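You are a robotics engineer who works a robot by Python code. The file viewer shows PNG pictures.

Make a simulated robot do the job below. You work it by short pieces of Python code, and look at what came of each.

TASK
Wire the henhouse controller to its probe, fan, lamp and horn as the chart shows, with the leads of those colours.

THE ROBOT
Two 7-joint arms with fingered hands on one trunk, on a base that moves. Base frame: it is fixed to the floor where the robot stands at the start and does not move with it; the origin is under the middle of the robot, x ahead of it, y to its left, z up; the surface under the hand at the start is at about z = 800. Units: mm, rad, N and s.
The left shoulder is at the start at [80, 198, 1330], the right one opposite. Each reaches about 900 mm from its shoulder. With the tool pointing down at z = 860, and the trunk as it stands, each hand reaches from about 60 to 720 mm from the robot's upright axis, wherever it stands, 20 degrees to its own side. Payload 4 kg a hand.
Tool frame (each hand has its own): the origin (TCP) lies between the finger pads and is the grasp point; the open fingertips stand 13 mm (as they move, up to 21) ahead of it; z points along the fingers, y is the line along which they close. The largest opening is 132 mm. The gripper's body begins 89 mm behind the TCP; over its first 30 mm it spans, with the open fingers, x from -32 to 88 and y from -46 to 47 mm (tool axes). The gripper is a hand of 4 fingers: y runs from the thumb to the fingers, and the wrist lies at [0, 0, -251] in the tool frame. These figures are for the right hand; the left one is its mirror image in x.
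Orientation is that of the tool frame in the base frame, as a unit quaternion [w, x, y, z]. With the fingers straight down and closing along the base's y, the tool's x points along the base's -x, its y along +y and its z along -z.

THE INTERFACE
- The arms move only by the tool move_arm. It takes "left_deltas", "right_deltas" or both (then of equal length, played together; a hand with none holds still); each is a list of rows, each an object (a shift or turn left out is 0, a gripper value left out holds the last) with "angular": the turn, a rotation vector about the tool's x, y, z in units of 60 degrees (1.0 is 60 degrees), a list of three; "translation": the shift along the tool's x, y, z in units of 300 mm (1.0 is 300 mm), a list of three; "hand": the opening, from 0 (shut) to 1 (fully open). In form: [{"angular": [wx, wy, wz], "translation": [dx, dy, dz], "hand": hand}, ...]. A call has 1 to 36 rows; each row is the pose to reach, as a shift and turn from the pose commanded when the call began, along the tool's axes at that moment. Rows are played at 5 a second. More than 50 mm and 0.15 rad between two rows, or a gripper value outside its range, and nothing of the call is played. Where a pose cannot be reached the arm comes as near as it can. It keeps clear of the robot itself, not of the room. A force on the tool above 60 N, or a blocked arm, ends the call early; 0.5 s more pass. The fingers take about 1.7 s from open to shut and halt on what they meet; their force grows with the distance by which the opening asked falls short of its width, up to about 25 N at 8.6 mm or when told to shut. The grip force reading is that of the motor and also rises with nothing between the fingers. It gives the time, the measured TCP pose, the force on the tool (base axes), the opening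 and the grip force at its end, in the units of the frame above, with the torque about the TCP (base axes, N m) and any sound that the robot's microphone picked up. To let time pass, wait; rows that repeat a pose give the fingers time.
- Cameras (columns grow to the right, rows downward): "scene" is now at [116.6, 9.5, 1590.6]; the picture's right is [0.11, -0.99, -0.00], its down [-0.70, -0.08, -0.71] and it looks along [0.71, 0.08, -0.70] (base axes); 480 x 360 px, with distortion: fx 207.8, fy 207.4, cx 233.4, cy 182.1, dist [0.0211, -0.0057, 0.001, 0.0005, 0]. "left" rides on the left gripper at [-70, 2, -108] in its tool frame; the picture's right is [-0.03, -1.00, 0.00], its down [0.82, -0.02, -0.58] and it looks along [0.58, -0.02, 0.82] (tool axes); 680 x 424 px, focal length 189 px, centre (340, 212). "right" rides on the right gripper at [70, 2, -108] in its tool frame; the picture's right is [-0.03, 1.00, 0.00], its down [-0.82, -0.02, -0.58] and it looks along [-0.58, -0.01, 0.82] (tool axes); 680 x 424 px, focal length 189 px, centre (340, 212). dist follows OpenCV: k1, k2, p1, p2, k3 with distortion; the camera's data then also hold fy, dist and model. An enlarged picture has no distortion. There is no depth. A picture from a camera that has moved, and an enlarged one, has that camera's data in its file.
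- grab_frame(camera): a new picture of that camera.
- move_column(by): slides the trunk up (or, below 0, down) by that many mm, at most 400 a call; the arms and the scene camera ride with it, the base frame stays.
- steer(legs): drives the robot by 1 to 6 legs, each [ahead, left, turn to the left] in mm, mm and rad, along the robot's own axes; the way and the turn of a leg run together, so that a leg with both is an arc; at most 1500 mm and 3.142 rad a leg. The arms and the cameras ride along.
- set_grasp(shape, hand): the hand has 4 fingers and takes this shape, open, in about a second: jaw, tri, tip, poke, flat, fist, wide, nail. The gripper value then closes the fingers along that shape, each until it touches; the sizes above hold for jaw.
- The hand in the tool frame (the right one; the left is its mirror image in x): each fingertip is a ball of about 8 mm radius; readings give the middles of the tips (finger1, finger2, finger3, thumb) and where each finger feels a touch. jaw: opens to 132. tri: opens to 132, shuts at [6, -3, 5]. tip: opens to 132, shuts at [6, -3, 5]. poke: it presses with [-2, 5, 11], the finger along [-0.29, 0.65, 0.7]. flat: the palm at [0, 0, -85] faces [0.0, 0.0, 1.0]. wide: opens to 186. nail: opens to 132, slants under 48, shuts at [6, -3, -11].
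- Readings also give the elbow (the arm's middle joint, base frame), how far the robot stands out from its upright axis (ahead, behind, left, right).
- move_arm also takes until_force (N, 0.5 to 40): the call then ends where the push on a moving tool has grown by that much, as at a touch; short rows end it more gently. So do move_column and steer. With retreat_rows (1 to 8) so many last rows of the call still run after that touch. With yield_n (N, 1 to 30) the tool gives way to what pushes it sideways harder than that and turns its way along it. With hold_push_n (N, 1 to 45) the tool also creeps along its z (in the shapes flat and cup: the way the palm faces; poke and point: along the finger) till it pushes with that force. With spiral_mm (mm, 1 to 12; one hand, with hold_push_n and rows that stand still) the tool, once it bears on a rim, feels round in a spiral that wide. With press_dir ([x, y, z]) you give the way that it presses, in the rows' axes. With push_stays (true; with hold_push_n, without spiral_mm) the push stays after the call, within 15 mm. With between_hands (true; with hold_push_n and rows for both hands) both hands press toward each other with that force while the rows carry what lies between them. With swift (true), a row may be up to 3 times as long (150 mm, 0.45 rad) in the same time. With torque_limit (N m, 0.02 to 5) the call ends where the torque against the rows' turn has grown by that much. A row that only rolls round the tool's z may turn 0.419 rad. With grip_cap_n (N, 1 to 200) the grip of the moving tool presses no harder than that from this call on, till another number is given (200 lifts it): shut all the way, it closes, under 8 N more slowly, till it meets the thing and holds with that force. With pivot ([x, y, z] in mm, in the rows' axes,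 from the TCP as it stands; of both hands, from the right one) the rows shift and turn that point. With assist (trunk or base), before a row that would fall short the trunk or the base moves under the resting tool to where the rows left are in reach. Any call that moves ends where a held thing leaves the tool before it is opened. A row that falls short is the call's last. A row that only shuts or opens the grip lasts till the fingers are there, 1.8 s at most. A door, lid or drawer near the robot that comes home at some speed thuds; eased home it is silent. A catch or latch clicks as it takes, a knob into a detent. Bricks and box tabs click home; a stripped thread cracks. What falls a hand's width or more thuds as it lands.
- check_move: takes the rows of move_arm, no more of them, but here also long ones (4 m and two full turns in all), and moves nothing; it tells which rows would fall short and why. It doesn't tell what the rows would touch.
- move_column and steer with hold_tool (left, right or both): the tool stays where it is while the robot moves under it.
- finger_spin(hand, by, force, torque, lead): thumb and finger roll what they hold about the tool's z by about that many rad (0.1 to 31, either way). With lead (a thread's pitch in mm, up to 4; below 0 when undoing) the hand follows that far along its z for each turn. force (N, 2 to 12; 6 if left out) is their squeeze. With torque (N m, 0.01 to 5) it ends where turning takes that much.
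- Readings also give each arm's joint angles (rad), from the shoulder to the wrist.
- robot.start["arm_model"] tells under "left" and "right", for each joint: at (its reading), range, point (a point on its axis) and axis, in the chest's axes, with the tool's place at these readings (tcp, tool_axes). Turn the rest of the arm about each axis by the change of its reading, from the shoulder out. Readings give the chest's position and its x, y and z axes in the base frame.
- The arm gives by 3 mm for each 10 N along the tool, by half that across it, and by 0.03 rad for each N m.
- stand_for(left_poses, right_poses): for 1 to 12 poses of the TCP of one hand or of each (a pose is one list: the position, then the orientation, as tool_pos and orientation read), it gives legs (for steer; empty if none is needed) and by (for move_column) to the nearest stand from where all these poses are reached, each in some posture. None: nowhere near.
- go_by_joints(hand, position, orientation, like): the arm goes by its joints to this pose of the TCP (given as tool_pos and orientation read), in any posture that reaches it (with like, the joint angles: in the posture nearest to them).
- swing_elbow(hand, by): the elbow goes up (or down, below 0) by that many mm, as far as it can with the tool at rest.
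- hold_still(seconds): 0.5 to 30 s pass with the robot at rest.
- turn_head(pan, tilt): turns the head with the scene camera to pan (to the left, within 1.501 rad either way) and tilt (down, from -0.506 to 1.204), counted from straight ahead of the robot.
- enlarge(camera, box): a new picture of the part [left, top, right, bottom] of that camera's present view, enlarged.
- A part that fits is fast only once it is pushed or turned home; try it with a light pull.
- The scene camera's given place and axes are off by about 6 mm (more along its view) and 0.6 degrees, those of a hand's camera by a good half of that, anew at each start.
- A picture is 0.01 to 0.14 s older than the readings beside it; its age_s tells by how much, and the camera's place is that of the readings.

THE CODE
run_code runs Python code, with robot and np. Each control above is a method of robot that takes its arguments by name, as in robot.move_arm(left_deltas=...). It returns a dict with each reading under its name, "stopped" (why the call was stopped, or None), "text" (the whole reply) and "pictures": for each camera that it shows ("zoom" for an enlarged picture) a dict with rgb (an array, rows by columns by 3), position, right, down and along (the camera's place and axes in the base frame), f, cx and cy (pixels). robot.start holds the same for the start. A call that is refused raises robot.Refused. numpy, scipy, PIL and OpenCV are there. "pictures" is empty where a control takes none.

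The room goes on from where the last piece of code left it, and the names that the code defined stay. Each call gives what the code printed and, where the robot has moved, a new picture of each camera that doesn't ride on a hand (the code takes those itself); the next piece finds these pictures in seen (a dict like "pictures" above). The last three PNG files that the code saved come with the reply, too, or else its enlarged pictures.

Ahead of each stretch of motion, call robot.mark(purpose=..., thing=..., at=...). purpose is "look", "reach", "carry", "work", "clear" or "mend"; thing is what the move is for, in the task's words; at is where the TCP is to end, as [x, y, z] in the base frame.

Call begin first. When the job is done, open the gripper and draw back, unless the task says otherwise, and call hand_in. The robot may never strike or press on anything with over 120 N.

Request:
begin()

```text
The code runs in /workdir/runs/start0.
t: 0.0
left_tool_pos: [364.6, 135.6, 986.8]
left_orientation: [0.0, 0.0, 1.0, 0.0]
left_ft_force: [0.0, 0.4, -0.1]
left_wrist_torque: [-0.04, 0.01, -0.01]
left_width: 131.9
left_gripper_force: 0.0
left_shape: jaw
left_fingertips: [[-18.0, 73.7, 5.5], [18.0, 73.8, 4.9], [18.0, -74.0, 5.1], [-17.7, -74.2, 4.6]]
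left_joint angles: [-0.215, -0.937, 1.66, 1.332, 1.874, 2.831, -2.623]
left_elbow: [85.1, 195.6, 1129.6]
right_tool_pos: [355.6, -157.2, 986.6]
right_orientation: [0.0, 0.0, 1.0, 0.0]
right_ft_force: [0.9, 0.7, -0.2]
right_wrist_torque: [0.04, -0.03, 0.0]
right_width: 132.0
right_gripper_force: 0.0
right_shape: jaw
right_fingertips: [[18.6, 74.5, 5.0], [-17.7, 73.8, 5.1], [-17.8, -74.4, 4.4], [18.2, -73.9, 4.7]]
right_joint angles: [-0.147, -0.991, 1.651, 1.4, 1.854, 2.854, 0.429]
right_elbow: [70.6, -202.0, 1128.0]
trunk travel left (down, up): [-740.0, 100.0]
robot x, y, heading: [0.9, 2.0, -0.002]
stands out: [459.0, 275.0, 290.0, 278.0]
chest position: [1.6, -0.5, 1330.6]
chest axes: [[1.0, 0.0, -0.0008], [0.0, 1.0, 0.0], [0.0008, 0.0, 1.0]]
head pan, tilt: [0.11, 0.778]
at 0 s; pictures: scene
```

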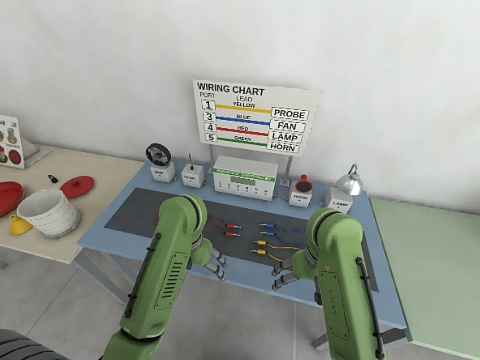

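```python
from PIL import Image
print(robot.start.keys())
print({k:(v if k!='rgb' else v.shape) for k,v in robot.start['pictures']['scene'].items()})
def save(p,name,s=1):
    im=Image.fromarray(np.asarray(p['rgb']).astype(np.uint8))
    if s!=1: im=im.resize((int(im.width*s),int(im.height*s)),Image.LANCZOS)
    im.save(name)
a=robot.enlarge(camera='scene',box=[180,70,340,190]); print(a['text']); save(a['pictures']['zoom'],'a.png')
b=robot.enlarge(camera='scene',box=[130,130,370,310]); save(b['pictures']['zoom'],'b.png')
print({k:(v if k!='rgb' else v.shape) for k,v in b['pictures']['zoom'].items()})
print(robot.start['arm_model'])
```

```text
dict_keys(['stopped', 'text', 't', 'left_tool_pos', 'left_orientation', 'left_ft_force', 'left_wrist_torque', 'left_width', 'left_gripper_force', 'left_shape', 'left_fingertips', 'left_joint angles', 'left_elbow', 'right_tool_pos', 'right_orientation', 'right_ft_force', 'right_wrist_torque', 'right_width', 'right_gripper_force', 'right_shape', 'right_fingertips', 'right_joint angles', 'right_elbow', 'trunk travel left (down, up)', 'robot x, y, heading', 'stands out', 'chest position', 'chest axes', 'head pan, tilt', 'pictures', 'arm_model'])
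{'position': array([ 116.6,    9.5, 1590.6]), 'right': array([ 1.104e-01, -9.939e-01, -1.000e-04]), 'down': array([-0.698 , -0.0774, -0.7119]), 'along': array([ 0.7075,  0.0787, -0.7023]), 'f': 207.8, 'cx': 233.4, 'cy': 182.1, 'fy': 207.4, 'dist': array([ 0.0211, -0.0057,  0.001 ,  0.0005,  0.    ]), 'model': 'radial', 'age_s': 0.022, 'rgb': (360, 480, 3)}
2.99 times; it has an f, cx and cy of its own
{'position': array([ 116.6,    9.5, 1590.6]), 'right': array([ 1.104e-01, -9.939e-01, -1.000e-04]), 'down': array([-0.698 , -0.0774, -0.7119]), 'along': array([ 0.7075,  0.0787, -0.7023]), 'f': 415.8, 'cx': 207.5, 'cy': 104.3, 'age_s': 0.022, 'rgb': (358, 480, 3)}
{'left': {'at': [-0.21433, -0.93794, 1.65998, 1.33204, 1.87431, 2.83162, -2.62375], 'range': [[-1.8675, 1.8675], [-1.15192, 2.16421], [-0.45379, 1.65806], [0.03491, 2.56563], [-2.86234, 2.86234], [-2.86234, 2.86234], [-3.00197, 3.00197]], 'point': [[78.8, 197.6, 100.2], [78.9, 197.6, 0.2], [-53.3, 226.4, -99.2], [81.6, 197.0, -201.3], [182.5, 175.1, -187.8], [361.9, 136.0, -91.2], [362.0, 135.9, -161.2]], 'axis': [[-0.0008, 0.0, 1.0], [-0.2128, -0.9771, -0.0001], [-0.2128, -0.9771, -0.0001], [-0.2128, -0.9771, -0.0001], [-0.8648, 0.1884, -0.4654], [-0.7533, 0.4288, 0.4987], [-0.0015, 0.0008, 1.0]], 'slides': [False, False, False, False, False, False, False], 'tcp': [362.3, 135.8, -342.6], 'tool_axes': [[-1.0, -0.0003, -0.0015], [-0.0003, 1.0, -0.0008], [0.0015, -0.0008, -1.0]]}, 'right': {'at': [-0.14696, -0.9917, 1.65056, 1.4001, 1.85302, 2.85344, 0.42935], 'range': [[-1.8675, 1.8675], [-1.15192, 2.16421], [-0.45379, 1.65806], [0.03491, 2.56563], [-2.86234, 2.86234], [-2.86234, 2.86234], [-3.00197, 3.00197]], 'point': [[78.8, -197.5, 100.3], [78.9, -197.5, 0.2], [-60.1, -218.1, -91.8], [69.9, -198.8, -202.4], [171.9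, -183.7, -188.4], [353.1, -156.9, -90.9], [353.2, -156.9, -160.9]], 'axis': [[0.0008, 0.0, -1.0], [0.1464, -0.9892, 0.0002], [0.1464, -0.9892, 0.0002], [0.1464, -0.9892, 0.0002], [0.8733, 0.1293, 0.4697], [0.7879, 0.3603, -0.4993], [0.0011, 0.0, -1.0]], 'slides': [False, False, False, False, False, False, False], 'tcp': [353.4, -156.9, -342.3], 'tool_axes': [[-1.0, 0.0001, -0.001], [0.0001, 1.0, 0.0], [0.0011, 0.0, -1.0]]}}
at 0 s; pictures: a.png, b.png
```

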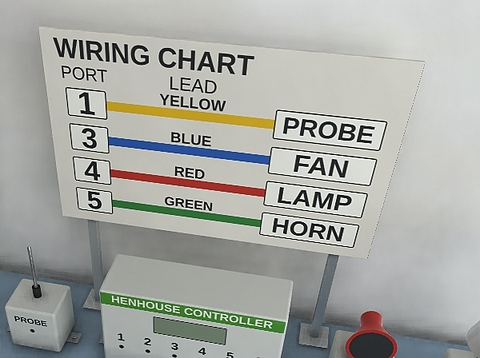

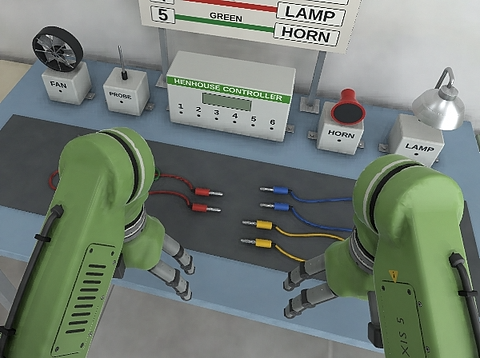

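```python
l=robot.grab_frame(camera='left'); r=robot.grab_frame(camera='right')
L0=l['pictures']['left'];R0=r['pictures']['right']
for p in (L0,R0): print({k:(v if k!='rgb' else v.shape) for k,v in p.items()})
save(L0,'l.png',1.5);save(R0,'r.png',1.5)
c=robot.enlarge(camera='scene',box=[200,150,290,210]); save(c['pictures']['zoom'],'c.png',2)
```

```text
{'position': array([ 434.6,  137.8, 1095.4]), 'right': array([ 0.0246, -0.9997,  0.003 ]), 'down': array([-0.816 , -0.0183,  0.5778]), 'along': array([-0.5776, -0.0166, -0.8161]), 'f': 188.7, 'cx': 340.0, 'cy': 212.0, 'age_s': 0.02, 'rgb': (424, 680, 3)}
{'position': array([ 287.2, -155.4, 1094.9]), 'right': array([2.580e-02, 9.997e-01, 5.000e-04]), 'down': array([ 0.8172, -0.0214,  0.5759]), 'along': array([ 0.5757, -0.0145, -0.8175]), 'f': 188.7, 'cx': 340.0, 'cy': 212.0, 'age_s': 0.047, 'rgb': (424, 680, 3)}
at 0 s; pictures: l.png, r.png, c.png
```

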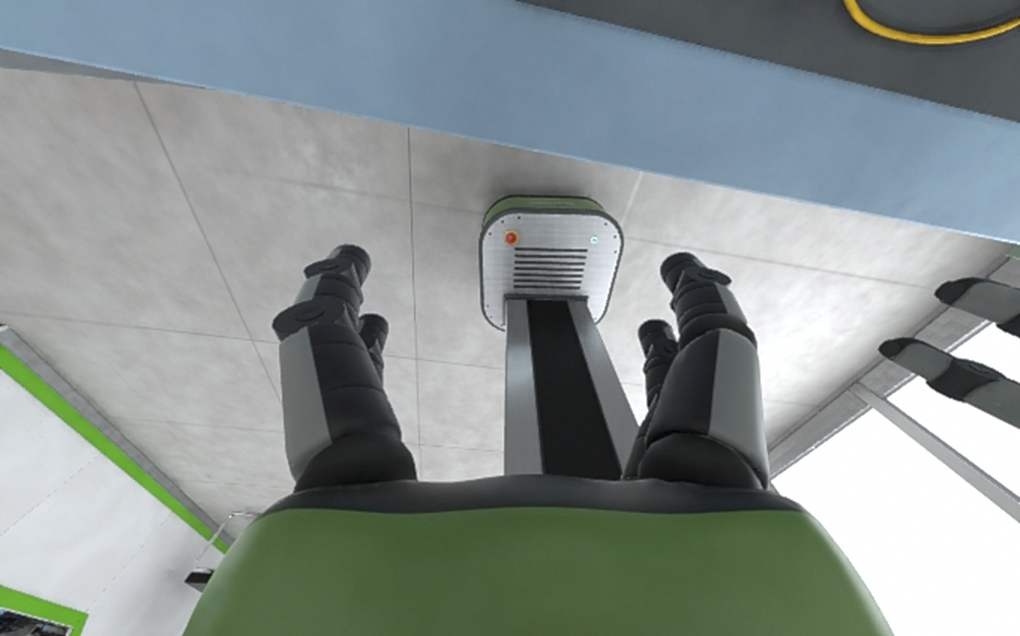

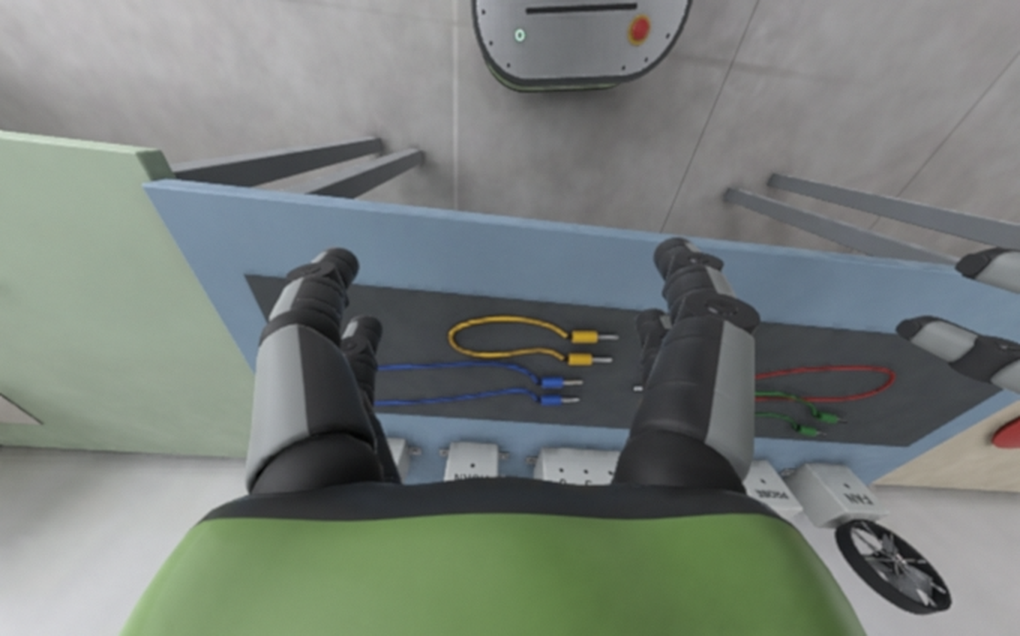

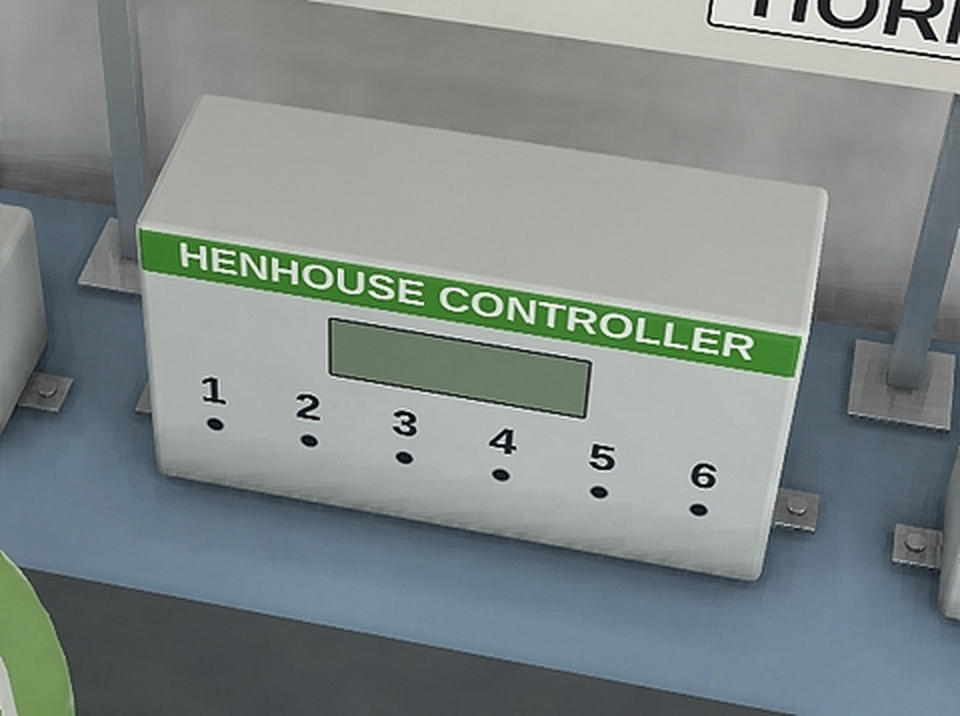

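```python
Z={}
def zoom(cam,box,name,s=2):
    p=robot.enlarge(camera=cam,box=box)['pictures']['zoom']; Z[name]=p; save(p,name+'.png',s); 
    print(name,p['rgb'].shape,p['f'],p['cx'],p['cy']); return p
zoom('scene',[210,205,290,265],'s_plugs')
zoom('right',[280,190,450,296],'r_plugs',1.5)
zoom('right',[470,215,640,321],'r_plugs2',1.5)
```

```text
s_plugs (358, 480, 3) 1245.7 140.7 -137.4
r_plugs (424, 680, 3) 754.9 240.0 88.0
r_plugs2 (424, 680, 3) 754.9 -520.0 -12.0
at 0 s; pictures: s_plugs.png, r_plugs.png, r_plugs2.png
```

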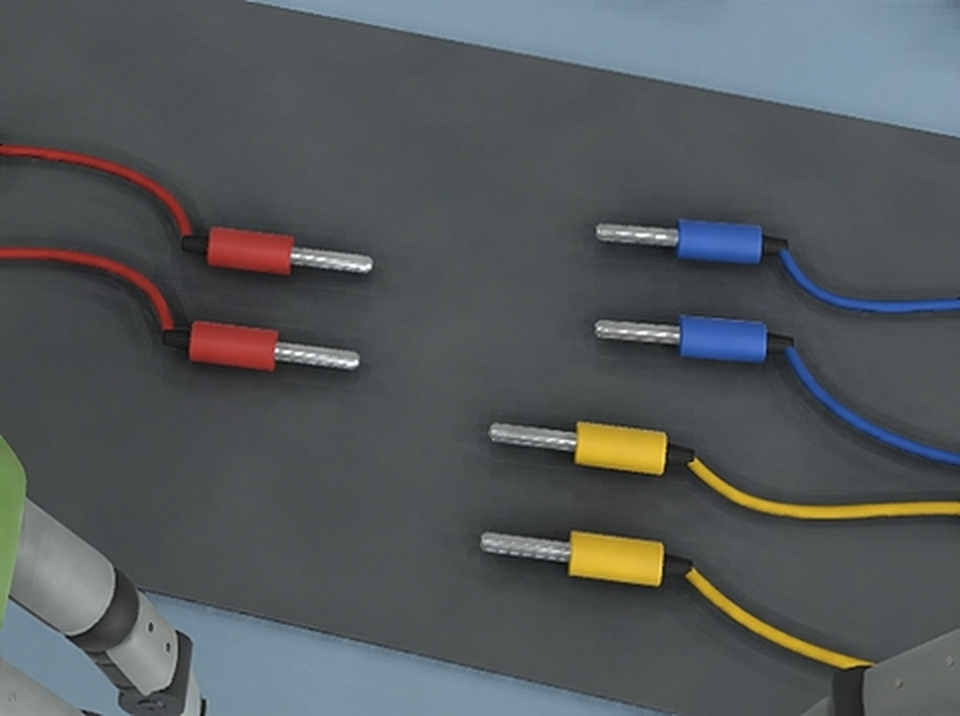

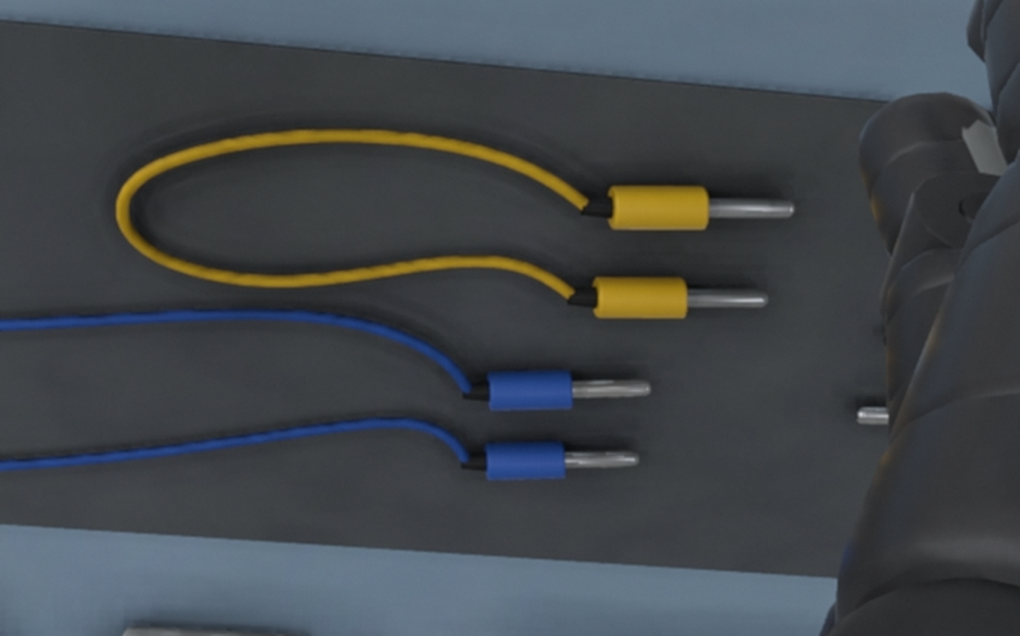

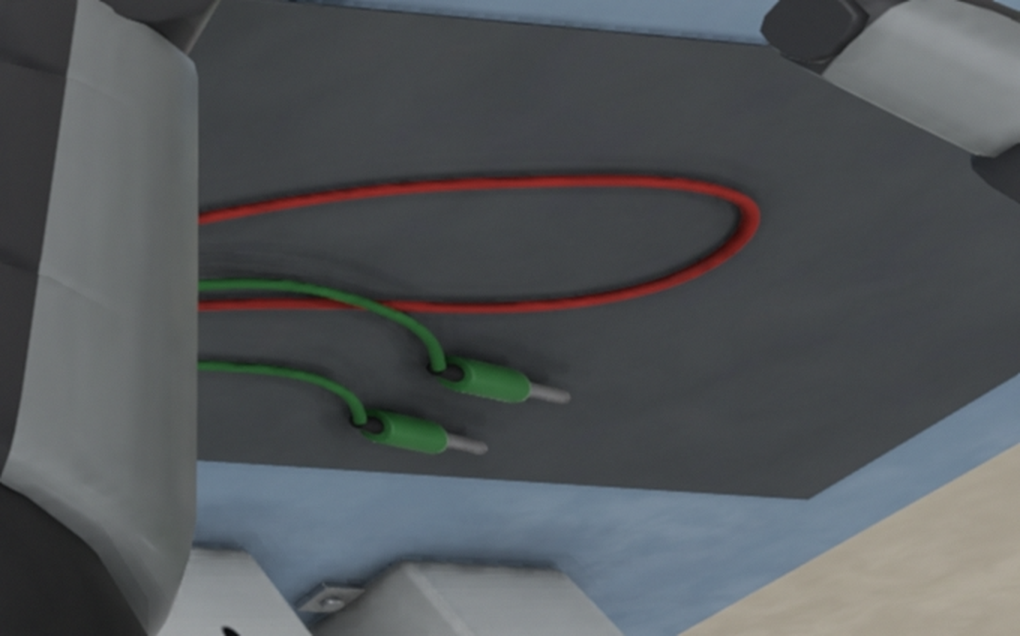

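```python
zoom('scene',[140,135,220,195],'s_left')
zoom('scene',[280,160,360,220],'s_right')
zoom('scene',[205,150,285,210],'s_ctrl')
```

```text
s_left (358, 480, 3) 1239.0 557.3 281.1
s_right (358, 480, 3) 1242.3 -274.3 132.0
s_ctrl (358, 480, 3) 1240.6 170.9 191.7
at 0 s; pictures: s_left.png, s_right.png, s_ctrl.png
```

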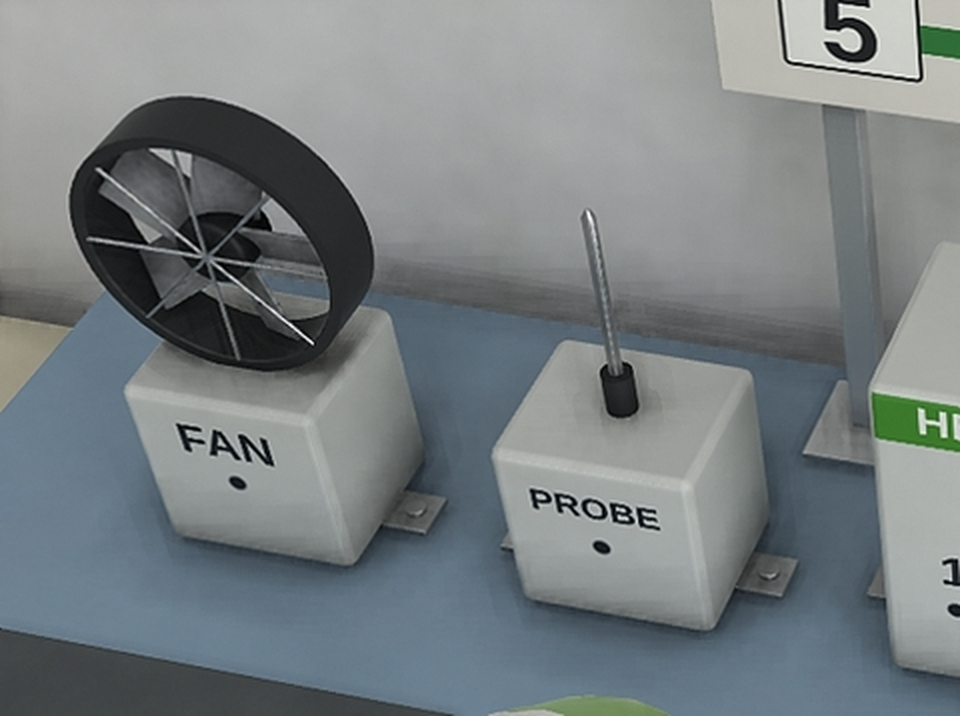

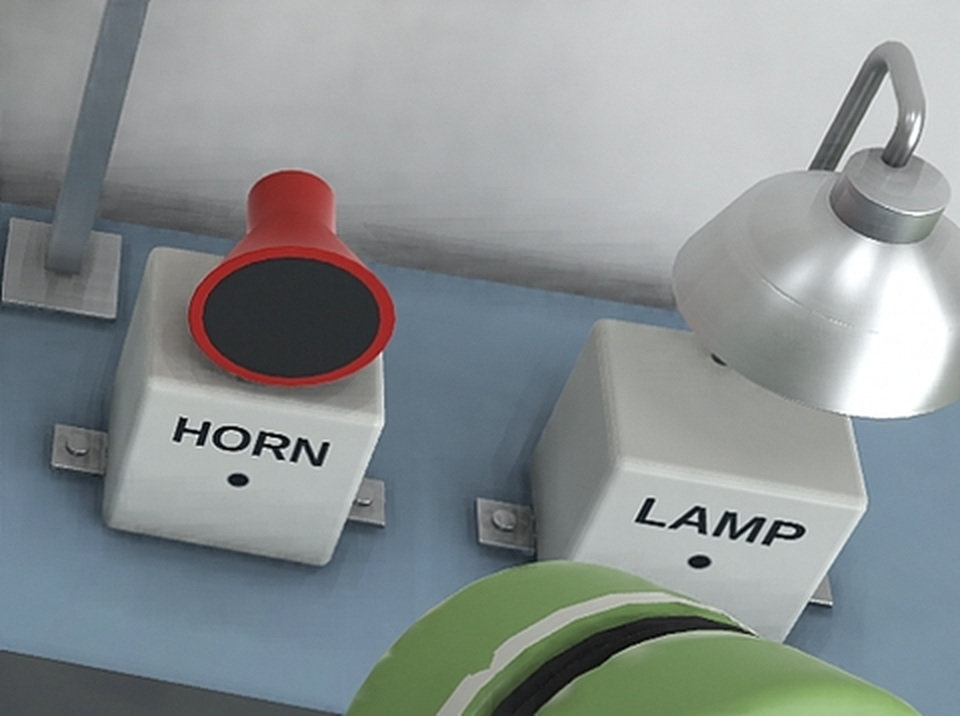

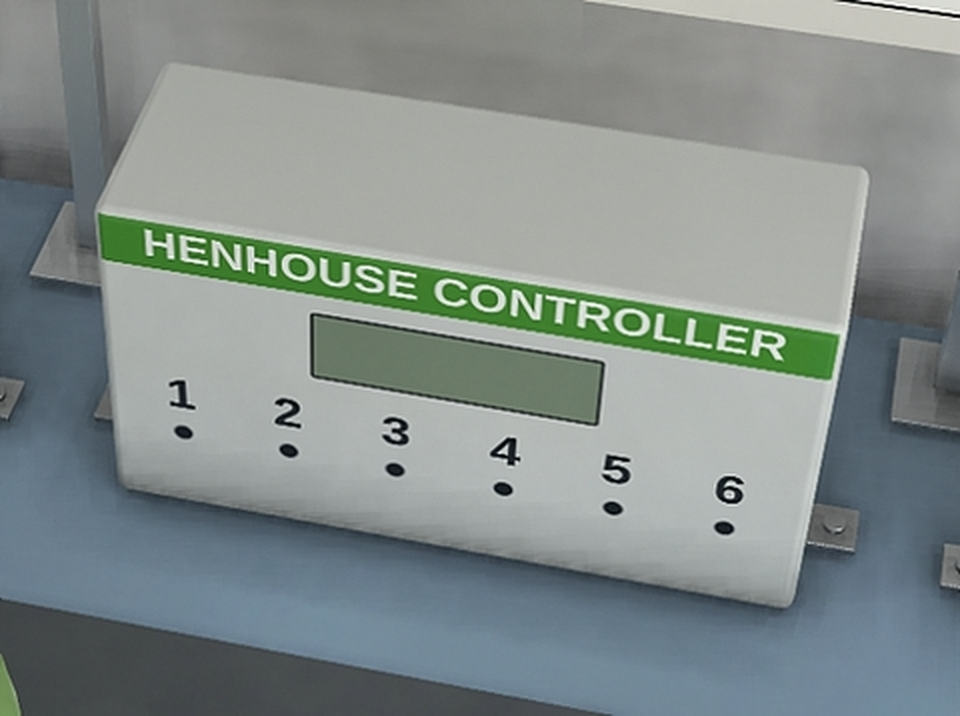

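```python
def ray(p,u,v,s=1):
    u=(u+0.5)/s-0.5 if False else u/s; v=v/s
    d=np.array(p['along'])+np.array(p['right'])*(u-p['cx'])/p['f']+np.array(p['down'])*(v-p['cy'])/p.get('fy',p['f'])
    return np.array(p['position'],float), d/np.linalg.norm(d)
def tri(*rays):
    A=np.zeros((3,3));b=np.zeros(3)
    for o,d in rays:
        M=np.eye(3)-np.outer(d,d);A+=M;b+=M@o
    x=np.linalg.solve(A,b)
    return x,[round(float(np.linalg.norm((np.eye(3)-np.outer(d,d))@(x-o))),1) for o,d in rays]
def onz(r,z): o,d=r; return o+d*(z-o[2])/d[2]
np.set_printoptions(precision=1,suppress=True,linewidth=150)
S=Z['s_plugs'];R=Z['r_plugs']
pts={'y_near_tip':((481,541),(795,209)),'y_near_front':((570,553),(708,208)),'y_near_back':((663,563),(610,207)),
'y_far_tip':((489,432),(768,299)),'y_far_front':((577,443),(687,298)),'y_far_back':((666,453),(595,297)),
'b_near_tip':((595,328),(651,388)),'b_near_front':((680,336),(571,390)),'b_near_back':((766,341),(489,391)),
'b_far_tip':((596,232),(639,460)),'b_far_front':((678,239),(564,461)),'b_far_back':((762,244),(487,462)),
'r_near_tip':((360,361),(857,415))}
for k,(a,b) in pts.items():
    print(k,*tri(ray(S,*a,2),ray(R,*b,1.5)), onz(ray(S,*a,2),807), onz(ray(R,*b,1.5),807))
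zoom('right',[250,260,420,366],'r_dev',1.5);zoom('right',[450,270,620,376],'r_dev2',1.5)
```

```text
y_near_tip [532.5 -13.4 795.5] [1.3, 1.3] [525.2 -12.5 807. ] [524.4 -19.2 807. ]
y_near_front [530.4 -43.6 796.9] [1.0, 1.0] [524.2 -42.4 807. ] [523.3 -47.7 807. ]
y_near_back [532.5 -75.5 792.8] [1.1, 1.1] [524.1 -73.3 807. ] [522.  -79.7 807. ]
y_far_tip [574.7 -14.4 794.6] [1.6, 1.6] [566.1 -13.1 807. ] [564.5 -20.7 807. ]
y_far_front [571.7 -44.9 797.2] [0.9, 0.9] [565.2 -43.6 807. ] [563.3 -48.9 807. ]
y_far_back [573.7 -76.7 793.4] [1.3, 1.3] [564.8 -74.3 807. ] [562.  -80.9 807. ]
b_near_tip [620.7 -50.8 794.7] [1.5, 1.5] [611.6 -48.9 807. ] [608.6 -55.9 807. ]
b_near_front [620.1 -81.7 795.6] [1.5, 1.5] [611.7 -79.2 807. ] [608.9 -85.4 807. ]
b_near_back [ 622.6 -113.   793.5] [1.3, 1.3] [ 613.1 -109.8  807. ] [ 608.6 -115.7  807. ]
b_far_tip [661.8 -50.6 795.7] [1.8, 1.8] [652.6 -48.4 807. ] [649.5 -55.6 807. ]
b_far_front [661.5 -81.1 796.1] [1.5, 1.5] [652.9 -78.6 807. ] [649.4 -84.8 807. ]
b_far_back [ 663.2 -112.3  795. ] [1.2, 1.2] [ 654.1 -109.5  807. ] [ 649.2 -114.9  807. ]
r_near_tip [596.8  23.9 816.8] [15.4, 15.4] [588.9  34.  807. ] [625.5  23.7 807. ]
r_dev (424, 680, 3) 754.9 360.0 -192.0
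r_dev2 (424, 680, 3) 754.9 -440.0 -232.0
at 0 s; pictures: r_dev.png, r_dev2.png
```

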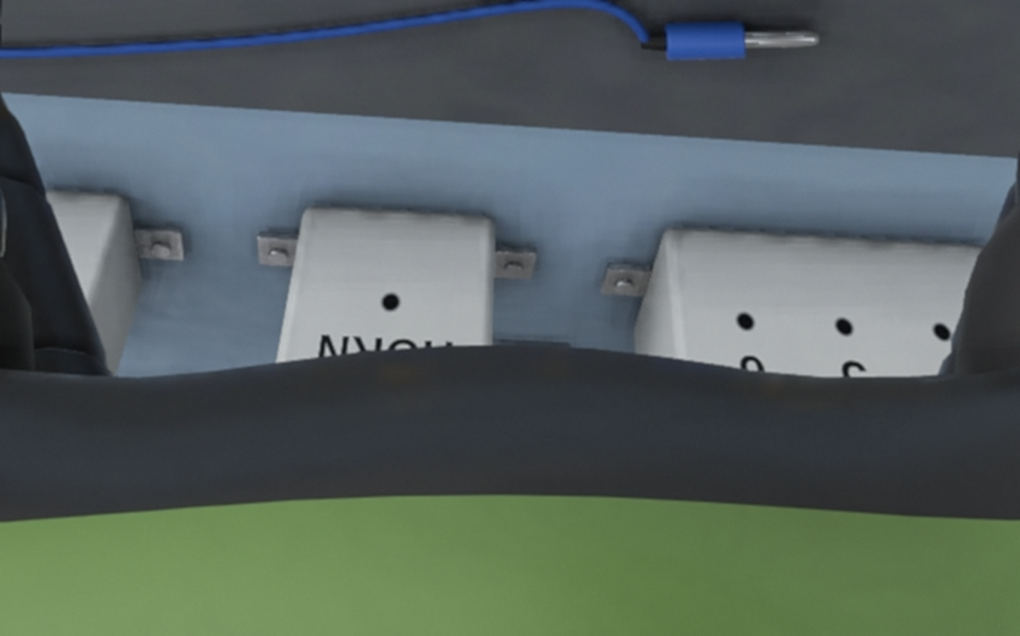

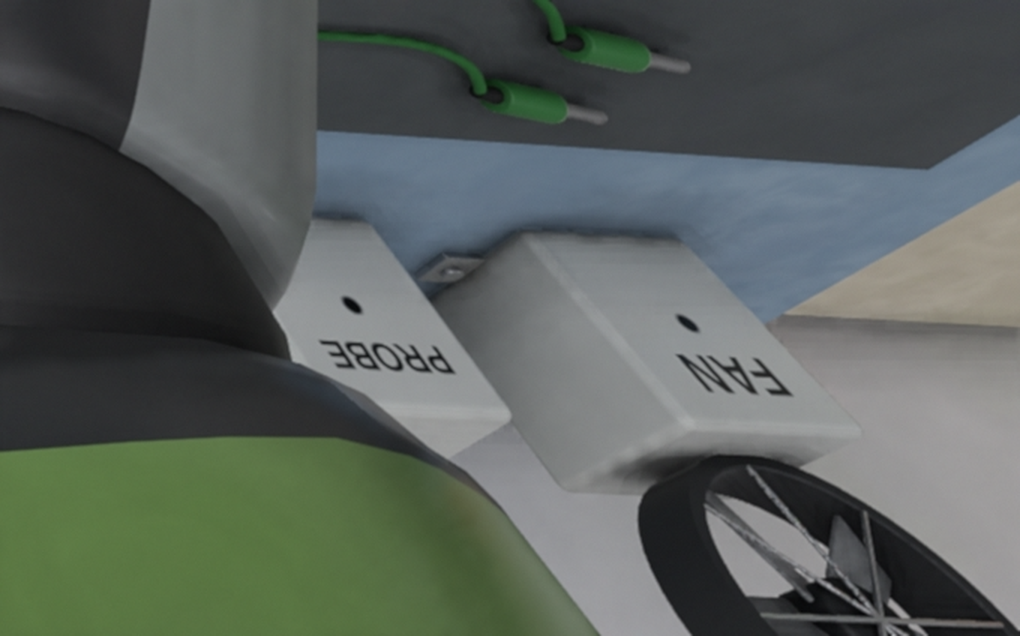

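```python
def T2(a,pa,sa,b,pb,sb): return tri(ray(Z[a],*pa,sa),ray(Z[b],*pb,sb))
print('6',T2('s_ctrl',(724,527),2,'r_dev',(745,321),1.5))
print('5',T2('s_ctrl',(613,508),2,'r_dev',(844,326),1.5))
print('4',T2('s_ctrl',(503,488),2,'r_dev',(941,331),1.5))
print('horn',T2('s_right',(238,479),2,'r_dev',(390,302),1.5))
print('probe',T2('s_left',(601,547),2,'r_dev2',(352,305),1.5))
print('fan',T2('s_left',(237,483),2,'r_dev2',(687,323),1.5))
print('ctrl corner',T2('s_ctrl',(792,607),2,'r_dev',(668,229),1.5))
print('horn corner',T2('s_right',(328,566),2,'r_dev',(304,207),1.5),T2('s_right',(105,528),2,'r_dev',(492,215),1.5))
print('fan corner',T2('s_left',(352,566),2,'r_dev2',(526,233),1.5),T2('s_left',(176,535),2,'r_dev2',(680,238),1.5))
print('fan top corner',T2('s_left',(308,414),2,'r_dev2',(688,425),1.5),T2('s_left',(125,390),2,'r_dev2',(860,432),1.5))
for k,uv in dict(g1tip=(570,397),g1front=(529,389),g1back=(450,373),g2tip=(487,449),g2front=(446,440),g2back=(372,425),redloop=(760,215),matc=(810,498)).items(): print(k,onz(ray(Z['r_plugs2'],*uv,1.5),795))
for k,uv in dict(r1tip=(360,361),r1front=(276,351),r1back=(191,340),r2tip=(373,265),r2front=(292,256),r2back=(208,246)).items(): print(k,onz(ray(Z['s_plugs'],*uv,2),795))
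zoom('right',[170,190,340,296],'r_blue',1.5)
zoom('scene',[130,185,230,260],'s_l2',2)
zoom('scene',[130,130,390,325],'s_all',2)
```

```text
6 (array([818.2, -73. , 829.5]), [1.9, 1.9])
5 (array([823.9, -26.9, 829.5]), [1.8, 1.8])
4 (array([831.2,  19.3, 828.7]), [1.9, 1.9])
horn (array([ 795.7, -234. ,  830.6]), [2.0, 2.0])
probe (array([871. , 319.9, 828.7]), [2.2, 2.2])
fan (array([894.4, 494.9, 828.2]), [2.5, 2.5])
ctrl corner (array([ 813.7, -105.3,  787.5]), [1.1, 1.1])
horn corner (array([ 790.9, -279.4,  787.1]), [2.2, 2.2]) (array([ 803.6, -190.2,  784.7]), [1.9, 1.9])
fan corner (array([888.3, 448.4, 786.3]), [2.4, 2.4]) (array([902.2, 539.3, 783. ]), [2.2, 2.2])
fan top corner (array([894.2, 451.6, 873. ]), [1.4, 1.4]) (array([903.6, 538.2, 872.2]), [2.9, 2.9])
g1tip [735.7 423.5 795. ]
g1front [729.4 401.9 795. ]
g1back [717.  360.9 795. ]
g2tip [774.5 411.5 795. ]
g2front [766.9 388.5 795. ]
g2back [754.3 348.5 795. ]
redloop [621.7 420.4 795. ]
matc [819.7 590.9 795. ]
r1tip [596.2  34.3 795. ]
r1front [596.9  65.  795. ]
r1back [598.   96.2 795. ]
r2tip [637.1  33.1 795. ]
r2front [637.6  63.5 795. ]
r2back [638.5  95.3 795. ]
r_blue (424, 680, 3) 754.9 680.0 88.0
s_l2 (358, 480, 3) 994.1 494.4 -13.6
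s_all (358, 480, 3) 384.6 191.9 96.3
at 0 s; pictures: r_blue.png, s_l2.png, s_all.png
```

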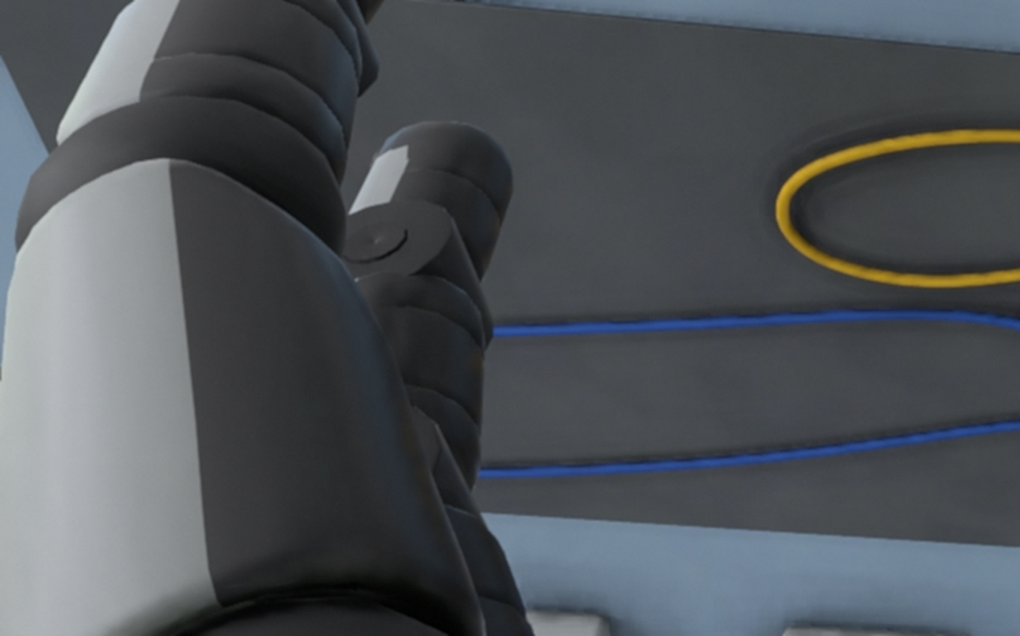

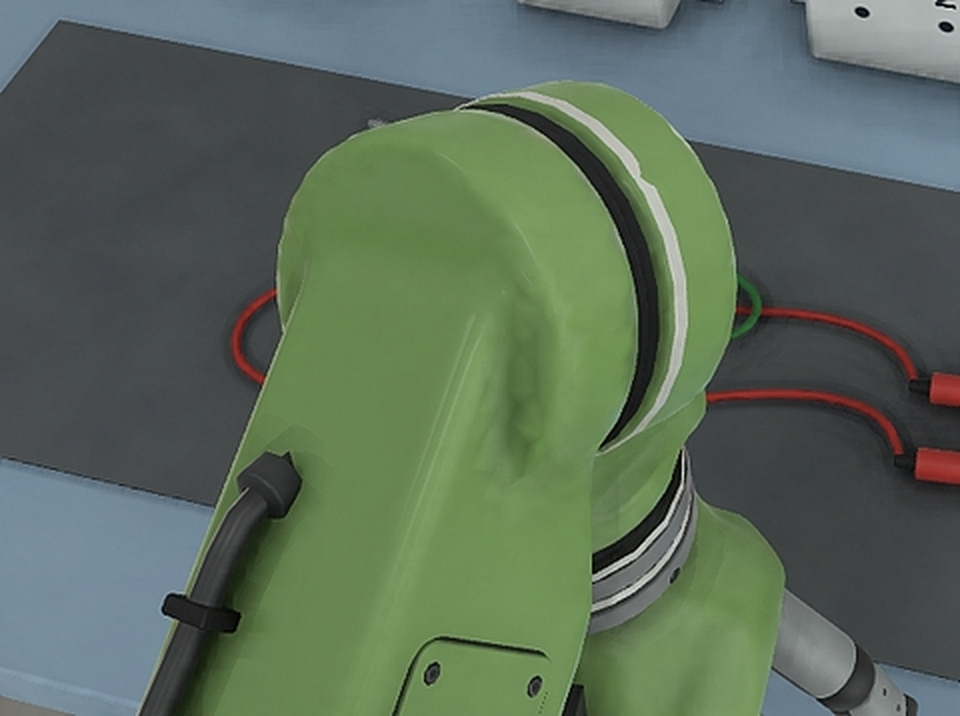

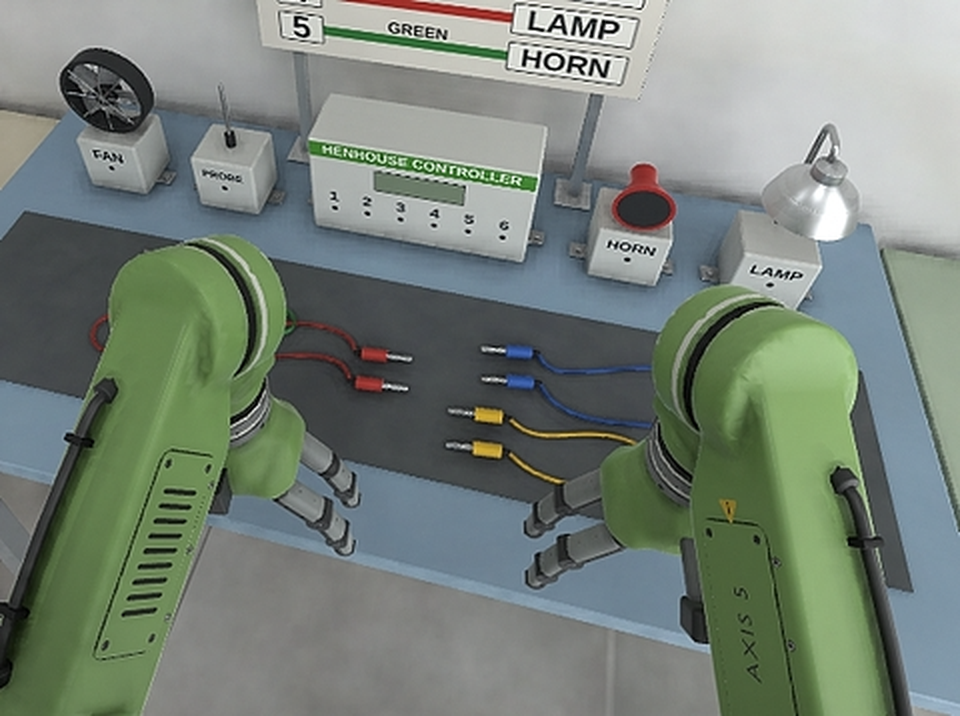

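```python
from scipy.spatial.transform import Rotation as Rot
from scipy.optimize import least_squares
AM=robot.start['arm_model']
def fk(h,q,links=False):
    m=AM[h];R=np.eye(3);t=np.zeros(3);P=[]
    for i in range(7):
        a=np.array(m['axis'][i]);a=a/np.linalg.norm(a);p=np.array(m['point'][i])
        P.append(R@p+t)
        Ri=Rot.from_rotvec(a*(q[i]-m['at'][i])).as_matrix()
        t=t+R@(p-Ri@p);R=R@Ri
    T=R@np.array(m['tcp'])+t;A=R@np.array(m['tool_axes']).T
    return (T,A,P) if links else (T,A)
def q2R(q): return Rot.from_quat([q[1],q[2],q[3],q[0]]).as_matrix()
def R2q(R): x=Rot.from_matrix(R).as_quat(); return [float(x[3]),float(x[0]),float(x[1]),float(x[2])]
def Rz(a): return Rot.from_euler('z',a).as_matrix()
K=np.array([0,0,1.])
def ori(h,yaw,th,roll=0):
    d=np.array([np.cos(yaw),np.sin(yaw),0]);z=d*np.sin(th)-K*np.cos(th);x=-d*np.cos(th)-K*np.sin(th)
    if h=='left':x=-x
    return Rot.from_rotvec(d*roll).as_matrix()@np.column_stack([x,np.cross(z,x),z])
def ik(h,pos,R,base,q0,w=0.02):
    bx,by,bh,cz=base;B=Rz(bh);p=B.T@(np.array(pos)-[bx,by,cz]);Rr=B.T@R
    rg=np.array(AM[h]['range']);q0=np.clip(q0,rg[:,0]+1e-3,rg[:,1]-1e-3)
    def f(q):
        T,A=fk(h,q);return np.r_[(T-p)/100,Rot.from_matrix(A@Rr.T).as_rotvec()*2,w*(q-q0)]
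    s=least_squares(f,q0,bounds=(rg[:,0],rg[:,1]));return s.x,np.linalg.norm(s.fun[:6])*100
D=np.radians
YN=D(-7.7);N=np.array([np.cos(YN),np.sin(YN),0]);TV=np.array([-np.sin(YN),np.cos(YN),0])
def uv(u,v,z): return N*u+TV*v+K*z
SOCKV={'5':83.7,'4':130.4,'3':177,'1':270,'probe':433.7,'fan':610,'horn':-125,'lamp':-302}
poses={'right':[('g1',[723,381,795],D(73)),('g2',[760,368,795],D(73)),('5',uv(800,83.7,829),YN),('horn',uv(800,-125,829),YN),('r1',[597,80,795],D(-90)),('r2',[638,80,795],D(-90)),('4',uv(800,130,829),YN),('lamp',uv(800,-302,829),YN)],
'left':[('y1',[531,-60,795],D(90)),('y2',[573,-60,795],D(90)),('1',uv(800,270,829),YN),('probe',uv(800,434,829),YN),('b1',[621,-97,795],D(90)),('b2',[662,-97,795],D(90)),('3',uv(800,177,829),YN),('fan',uv(800,610,829),YN)]}
np.set_printoptions(precision=2)
for bu,bv,cz in [(150,150,1330),(150,150,1230)]:
  b=uv(bu,bv,0);base=(b[0],b[1],YN,cz);print(base)
  for h in poses:
    for n,p,y in poses[h]:
        q0=np.array(AM[h]['at']);q0[1]=0.;q0[2]=1.0;q0[3]=1.0;q0[5]=2.0;q0[6]=0.4 if h=='right' else 0
        q,e=ik(h,p,ori(h,y,D(32)),base,q0);P=fk(h,q,True)[2]
        print(h,n,q,round(e,1),P[3].round(),P[5].round())
for k,p in dict(e1=(150,183),e2=(900,258)).items(): x=onz(ray(R0,*p,1.5),785);print(k,x,x@N,x@TV)
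for k,p in dict(leg1=(380,147),leg2=(420,157),leg3=(772,180),leg4=(728,194)).items(): x=onz(ray(R0,*p,1.5),0);print(k,x,x@N,x@TV)
```

```text
(np.float64(168.74540776996926), np.float64(128.54955214448162), np.float64(-0.13439035240356337), 1330)
right g1 [-0.87  0.84 -0.21  0.82  2.86  1.15  0.77] 53.3 [ 242.   -3. -225.] [ 434.  226. -298.]
right g2 [-0.83  0.91 -0.21  0.69  2.86  1.07  0.77] 63.2 [ 260.    1. -208.] [ 457.  219. -296.]
right 5 [-0.29  0.1   0.57  0.97  2.6   1.31  1.53] 0.0 [ 223. -154. -275.] [ 517.  -66. -288.]
right horn [0.17 0.1  0.48 1.12 2.86 1.35 1.  ] 0.1 [ 214. -221. -289.] [ 517. -275. -288.]
right r1 [-0.79  0.27  0.36  0.91  1.78  2.39  2.83] 0.1 [ 200.  -75. -277.] [ 413.  141. -322.]
right r2 [-0.74  0.44  0.27  0.76  1.88  2.24  2.92] 0.1 [ 233.  -56. -255.] [ 454.  147. -322.]
right 4 [-0.39  0.17  0.53  0.92  2.55  1.31  1.63] 0.1 [ 233. -135. -269.] [ 517.  -20. -288.]
right lamp [ 0.47  0.62 -0.2   1.27  2.86  1.45  0.69] 24.5 [ 258. -288. -274.] [ 532. -426. -273.]
left y1 [-0.95  0.75 -0.21  1.01  1.78  2.65  3.  ] 37.7 [ 213.    9. -248.] [ 388. -240. -291.]
left y2 [-0.89  0.79 -0.21  0.97  1.85  2.54  3.  ] 47.5 [ 231.   11. -240.] [ 423. -224. -284.]
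left 1 [-0.18  0.05  0.59  1.03  2.67  1.32  1.4 ] 0.1 [ 214.  174. -281.] [ 517.  120. -288.]
left probe [0.19 0.15 0.36 1.2  2.86 1.37 0.97] 0.2 [ 216.  224. -294.] [ 517.  284. -288.]
left b1 [-0.84  0.86 -0.21  0.9   1.98  2.37  3.  ] 80.4 [ 251.    5. -221.] [ 454. -221. -263.]
left b2 [-0.78  0.9  -0.21  0.85  2.05  2.24  3.  ] 91.4 [ 267.   10. -211.] [ 483. -204. -257.]
left 3 [-0.37  0.17  0.52  0.95  2.56  1.32  1.61] 0.1 [ 231.  138. -272.] [ 517.   27. -288.]
left fan [ 0.48  0.64 -0.2   1.25  2.86  1.45  0.69] 26.0 [ 260.  291. -271.] [ 533.  433. -272.]
(np.float64(168.74540776996926), np.float64(128.54955214448162), np.float64(-0.13439035240356337), 1230)
right g1 [-0.82  0.86 -0.2   1.09  2.86  1.55  0.54] 29.1 [ 255.  -10. -221.] [ 466.  213. -204.]
right g2 [-0.78  0.93 -0.21  0.97  2.86  1.49  0.53] 38.5 [ 274.   -6. -202.] [ 492.  210. -201.]
right 5 [-0.29  0.07  0.74  1.11  2.49  1.65  1.35] 0.0 [ 230. -152. -258.] [ 517.  -66. -188.]
right horn [0.18 0.01 0.79 1.13 2.74 1.64 0.91] 0.0 [ 223. -223. -260.] [ 517. -275. -188.]
right r1 [-0.79  0.08  0.83  0.84  1.35  2.86  2.33] 0.1 [ 198.  -77. -241.] [ 413.  141. -222.]
right r2 [-0.74  0.33  0.49  0.95  1.36  2.83  2.31] 0.1 [ 228.  -60. -246.] [ 454.  147. -222.]
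right 4 [-0.39  0.14  0.7   1.06  2.44  1.65  1.45] 0.0 [ 238. -133. -252.] [ 517.  -20. -188.]
right lamp [ 0.52  0.58 -0.04  1.41  2.86  1.76  0.54] 1.4 [ 261. -302. -266.] [ 518. -451. -187.]
left y1 [-0.97  0.63  0.43  0.5   1.57  2.86  2.88] 0.1 [ 229.  -19. -185.] [ 402. -270. -222.]
left y2 [-0.9   0.87  0.04  0.64  1.64  2.75  2.91] 0.3 [ 255.  -25. -181.] [ 443. -264. -222.]
left 1 [-0.18  0.03  0.74  1.17  2.55  1.66  1.24] 0.0 [ 224.  172. -264.] [ 517.  120. -188.]
left probe [0.19 0.02 0.76 1.14 2.75 1.65 0.89] 0.0 [ 224.  226. -261.] [ 517.  284. -188.]
left b1 [-0.86  1.06 -0.21  0.74  1.81  2.55  3.  ] 33.3 [ 271.  -28. -166.] [ 469. -260. -199.]
left b2 [-0.81  1.07 -0.21  0.73  1.87  2.44  3.  ] 47.7 [ 285.  -19. -161.] [ 496. -241. -191.]
left 3 [-0.37  0.14  0.68  1.09  2.45  1.66  1.43] 0.0 [ 237.  136. -255.] [ 517.   27. -188.]
left fan [ 0.53  0.63 -0.11  1.42  2.86  1.76  0.53] 2.6 [ 263.  306. -263.] [ 518.  458. -186.]
e1 [ 330.62 -517.18  785.  ] 396.9375841278142 -468.22218966079805
e2 [431.78 295.96 785.  ] 388.2299548977786 351.14653621241456
leg1 [ 353.09 -588.15    0.  ] 428.7151891993211 -535.5399201058003
leg2 [ 385.36 -461.52    0.  ] 443.72064682467243 -405.7304390954218
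leg3 [487.82 763.44   0.  ] 381.1350917044002 821.9188452395491
leg4 [530.43 627.66   0.  ] 441.55029642123105 693.068235155796
at 0 s; pictures: none, as the robot has not moved
```

```python
def ikbest(h,p,R,base):
    best=None
    for s5,s6 in [(1.9,2.0),(2.5,1.4),(1.4,2.8)]:
        q0=np.array([0,-0.2,1.0,1.1,s5,s6,1.0]);q,e=ik(h,p,R,base,q0,0.01)
        if best is None or e<best[1]-0.5:best=(q,e)
    return best
for bu,bv,cz in [(270,150,1250),(270,150,1300)]:
  b=uv(bu,bv,0);base=(b[0],b[1],YN,cz);print(base)
  for h in poses:
    for n,p,y in poses[h]:
        q,e=ikbest(h,p,ori(h,y,D(32)),base);P=fk(h,q,True)[2]
        print(h,n,q,round(e,1),P[3].round(),P[5].round())
def poselist(h):
    return [list(map(float,p))+R2q(ori(h,y,D(32))) for n,p,y in poses[h]]
print(robot.stand_for(left_poses=poselist('left'),right_poses=poselist('right'))['text'])
print(robot.stand_for(right_poses=poselist('right'))['text'])
print(robot.stand_for(left_poses=poselist('left'))['text'])
```

```text
(np.float64(287.6633917357496), np.float64(112.47120989428659), np.float64(-0.13439035240356337), 1250)
right g1 [-0.95  0.58 -0.2   1.47  2.86  1.62  0.64] 9.0 [ 188.  -46. -283.] [ 366.  200. -236.]
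right g2 [-0.89  0.64 -0.21  1.39  2.86  1.62  0.59] 15.4 [ 207.  -39. -272.] [ 399.  197. -232.]
right 5 [-0.39 -0.39  0.88  1.46  2.41  1.71  1.42] 0.0 [ 122. -180. -286.] [ 397.  -66. -208.]
right horn [ 0.24 -0.46  0.9   1.5   2.76  1.68  0.84] 0.0 [ 108. -205. -287.] [ 397. -275. -208.]
right r1 [-1.01 -0.38  1.29  0.73  1.45  2.86  2.6 ] 0.0 [ 129. -118. -230.] [ 293.  141. -242.]
right r2 [-0.93 -0.2   1.11  0.77  1.41  2.86  2.51] 0.0 [ 151. -100. -239.] [ 334.  147. -242.]
right 4 [-0.51 -0.32  0.87  1.39  2.35  1.73  1.52] 0.0 [ 137. -165. -283.] [ 397.  -20. -208.]
right lamp [0.68 0.13 0.25 1.64 2.86 1.91 0.36] 0.1 [ 170. -271. -309.] [ 397. -452. -208.]
left y1 [-1.15  0.21  0.97  0.36  1.67  2.86  3.  ] 18.3 [ 163.   12. -195.] [ 288. -265. -240.]
left y2 [-1.08  0.31  0.83  0.4   1.64  2.86  3.  ] 2.1 [ 182.    4. -197.] [ 324. -264. -242.]
left 1 [-0.24 -0.45  0.89  1.51  2.5   1.69  1.28] 0.0 [ 109.  190. -288.] [ 397.  120. -208.]
left probe [ 0.27 -0.45  0.9   1.49  2.77  1.69  0.81] 0.0 [ 110.  206. -286.] [ 397.  284. -208.]
left b1 [-1.03  0.77  0.13  0.64  1.66  2.81  3.  ] 0.1 [ 219.  -35. -196.] [ 376. -295. -242.]
left b2 [-0.96  0.96 -0.21  0.79  1.7   2.72  3.  ] 7.3 [ 238.  -32. -193.] [ 412. -282. -236.]
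left 3 [-0.49 -0.33  0.87  1.4   2.36  1.73  1.5 ] 0.0 [ 135.  168. -284.] [ 397.   27. -208.]
left fan [0.69 0.19 0.16 1.68 2.86 1.92 0.34] 0.2 [ 174.  276. -310.] [ 397.  460. -208.]
(np.float64(287.6633917357496), np.float64(112.47120989428659), np.float64(-0.13439035240356337), 1300)
right g1 [-0.98  0.57 -0.21  1.35  2.86  1.46  0.72] 20.6 [ 182.  -45. -285.] [ 354.  209. -279.]
right g2 [-0.92  0.63 -0.21  1.26  2.86  1.45  0.68] 27.2 [ 201.  -38. -274.] [ 387.  207. -276.]
right 5 [-0.39 -0.38  0.8   1.39  2.48  1.53  1.52] 0.0 [ 115. -183. -294.] [ 397.  -66. -258.]
right horn [ 0.24 -0.45  0.82  1.43  2.84  1.5   0.89] 0.0 [ 100. -203. -294.] [ 397. -275. -258.]
right r1 [-1.01 -0.2   0.83  1.02  1.45  2.86  2.6 ] 0.0 [ 129. -118. -280.] [ 293.  141. -292.]
right r2 [-0.93 -0.03  0.65  1.05  1.48  2.8   2.58] 0.0 [ 151. -100. -284.] [ 334.  147. -292.]
right 4 [-0.51 -0.31  0.79  1.32  2.41  1.56  1.63] 0.0 [ 130. -169. -292.] [ 397.  -20. -258.]
right lamp [ 0.65  0.33 -0.2   1.8   2.86  1.8   0.41] 10.5 [ 168. -265. -321.] [ 406. -445. -250.]
left y1 [-1.15  0.33  0.5   0.71  1.67  2.86  3.  ] 18.3 [ 163.   12. -245.] [ 288. -265. -290.]
left y2 [-1.08  0.48  0.27  0.79  1.64  2.86  3.  ] 2.2 [ 182.    5. -247.] [ 324. -264. -292.]
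left 1 [-0.24 -0.44  0.81  1.44  2.57  1.51  1.38] 0.0 [ 101.  192. -295.] [ 397.  120. -258.]
left probe [ 0.27 -0.44  0.82  1.42  2.85  1.51  0.86] 0.0 [ 102.  204. -294.] [ 397.  284. -258.]
left b1 [-1.02  0.81 -0.21  0.96  1.7   2.77  3.  ] 24.3 [ 207.  -13. -234.] [ 366. -273. -272.]
left b2 [-0.96  0.84 -0.21  0.94  1.77  2.66  3.  ] 34.2 [ 224.   -9. -227.] [ 400. -258. -264.]
left 3 [-0.49 -0.32  0.79  1.33  2.42  1.56  1.61] 0.0 [ 128.  171. -292.] [ 397.   27. -258.]
left fan [ 0.66  0.35 -0.2   1.78  2.86  1.8   0.39] 11.4 [ 171.  269. -319.] [ 407.  452. -249.]
legs: None
by: None
legs: [[225.0, 150.0, 0.0], [0.0, 0.0, 0.262]]
by: -100.0
legs: [[375.0, -75.0, 0.0]]
by: 0.0
at 0 s; pictures: scene
```

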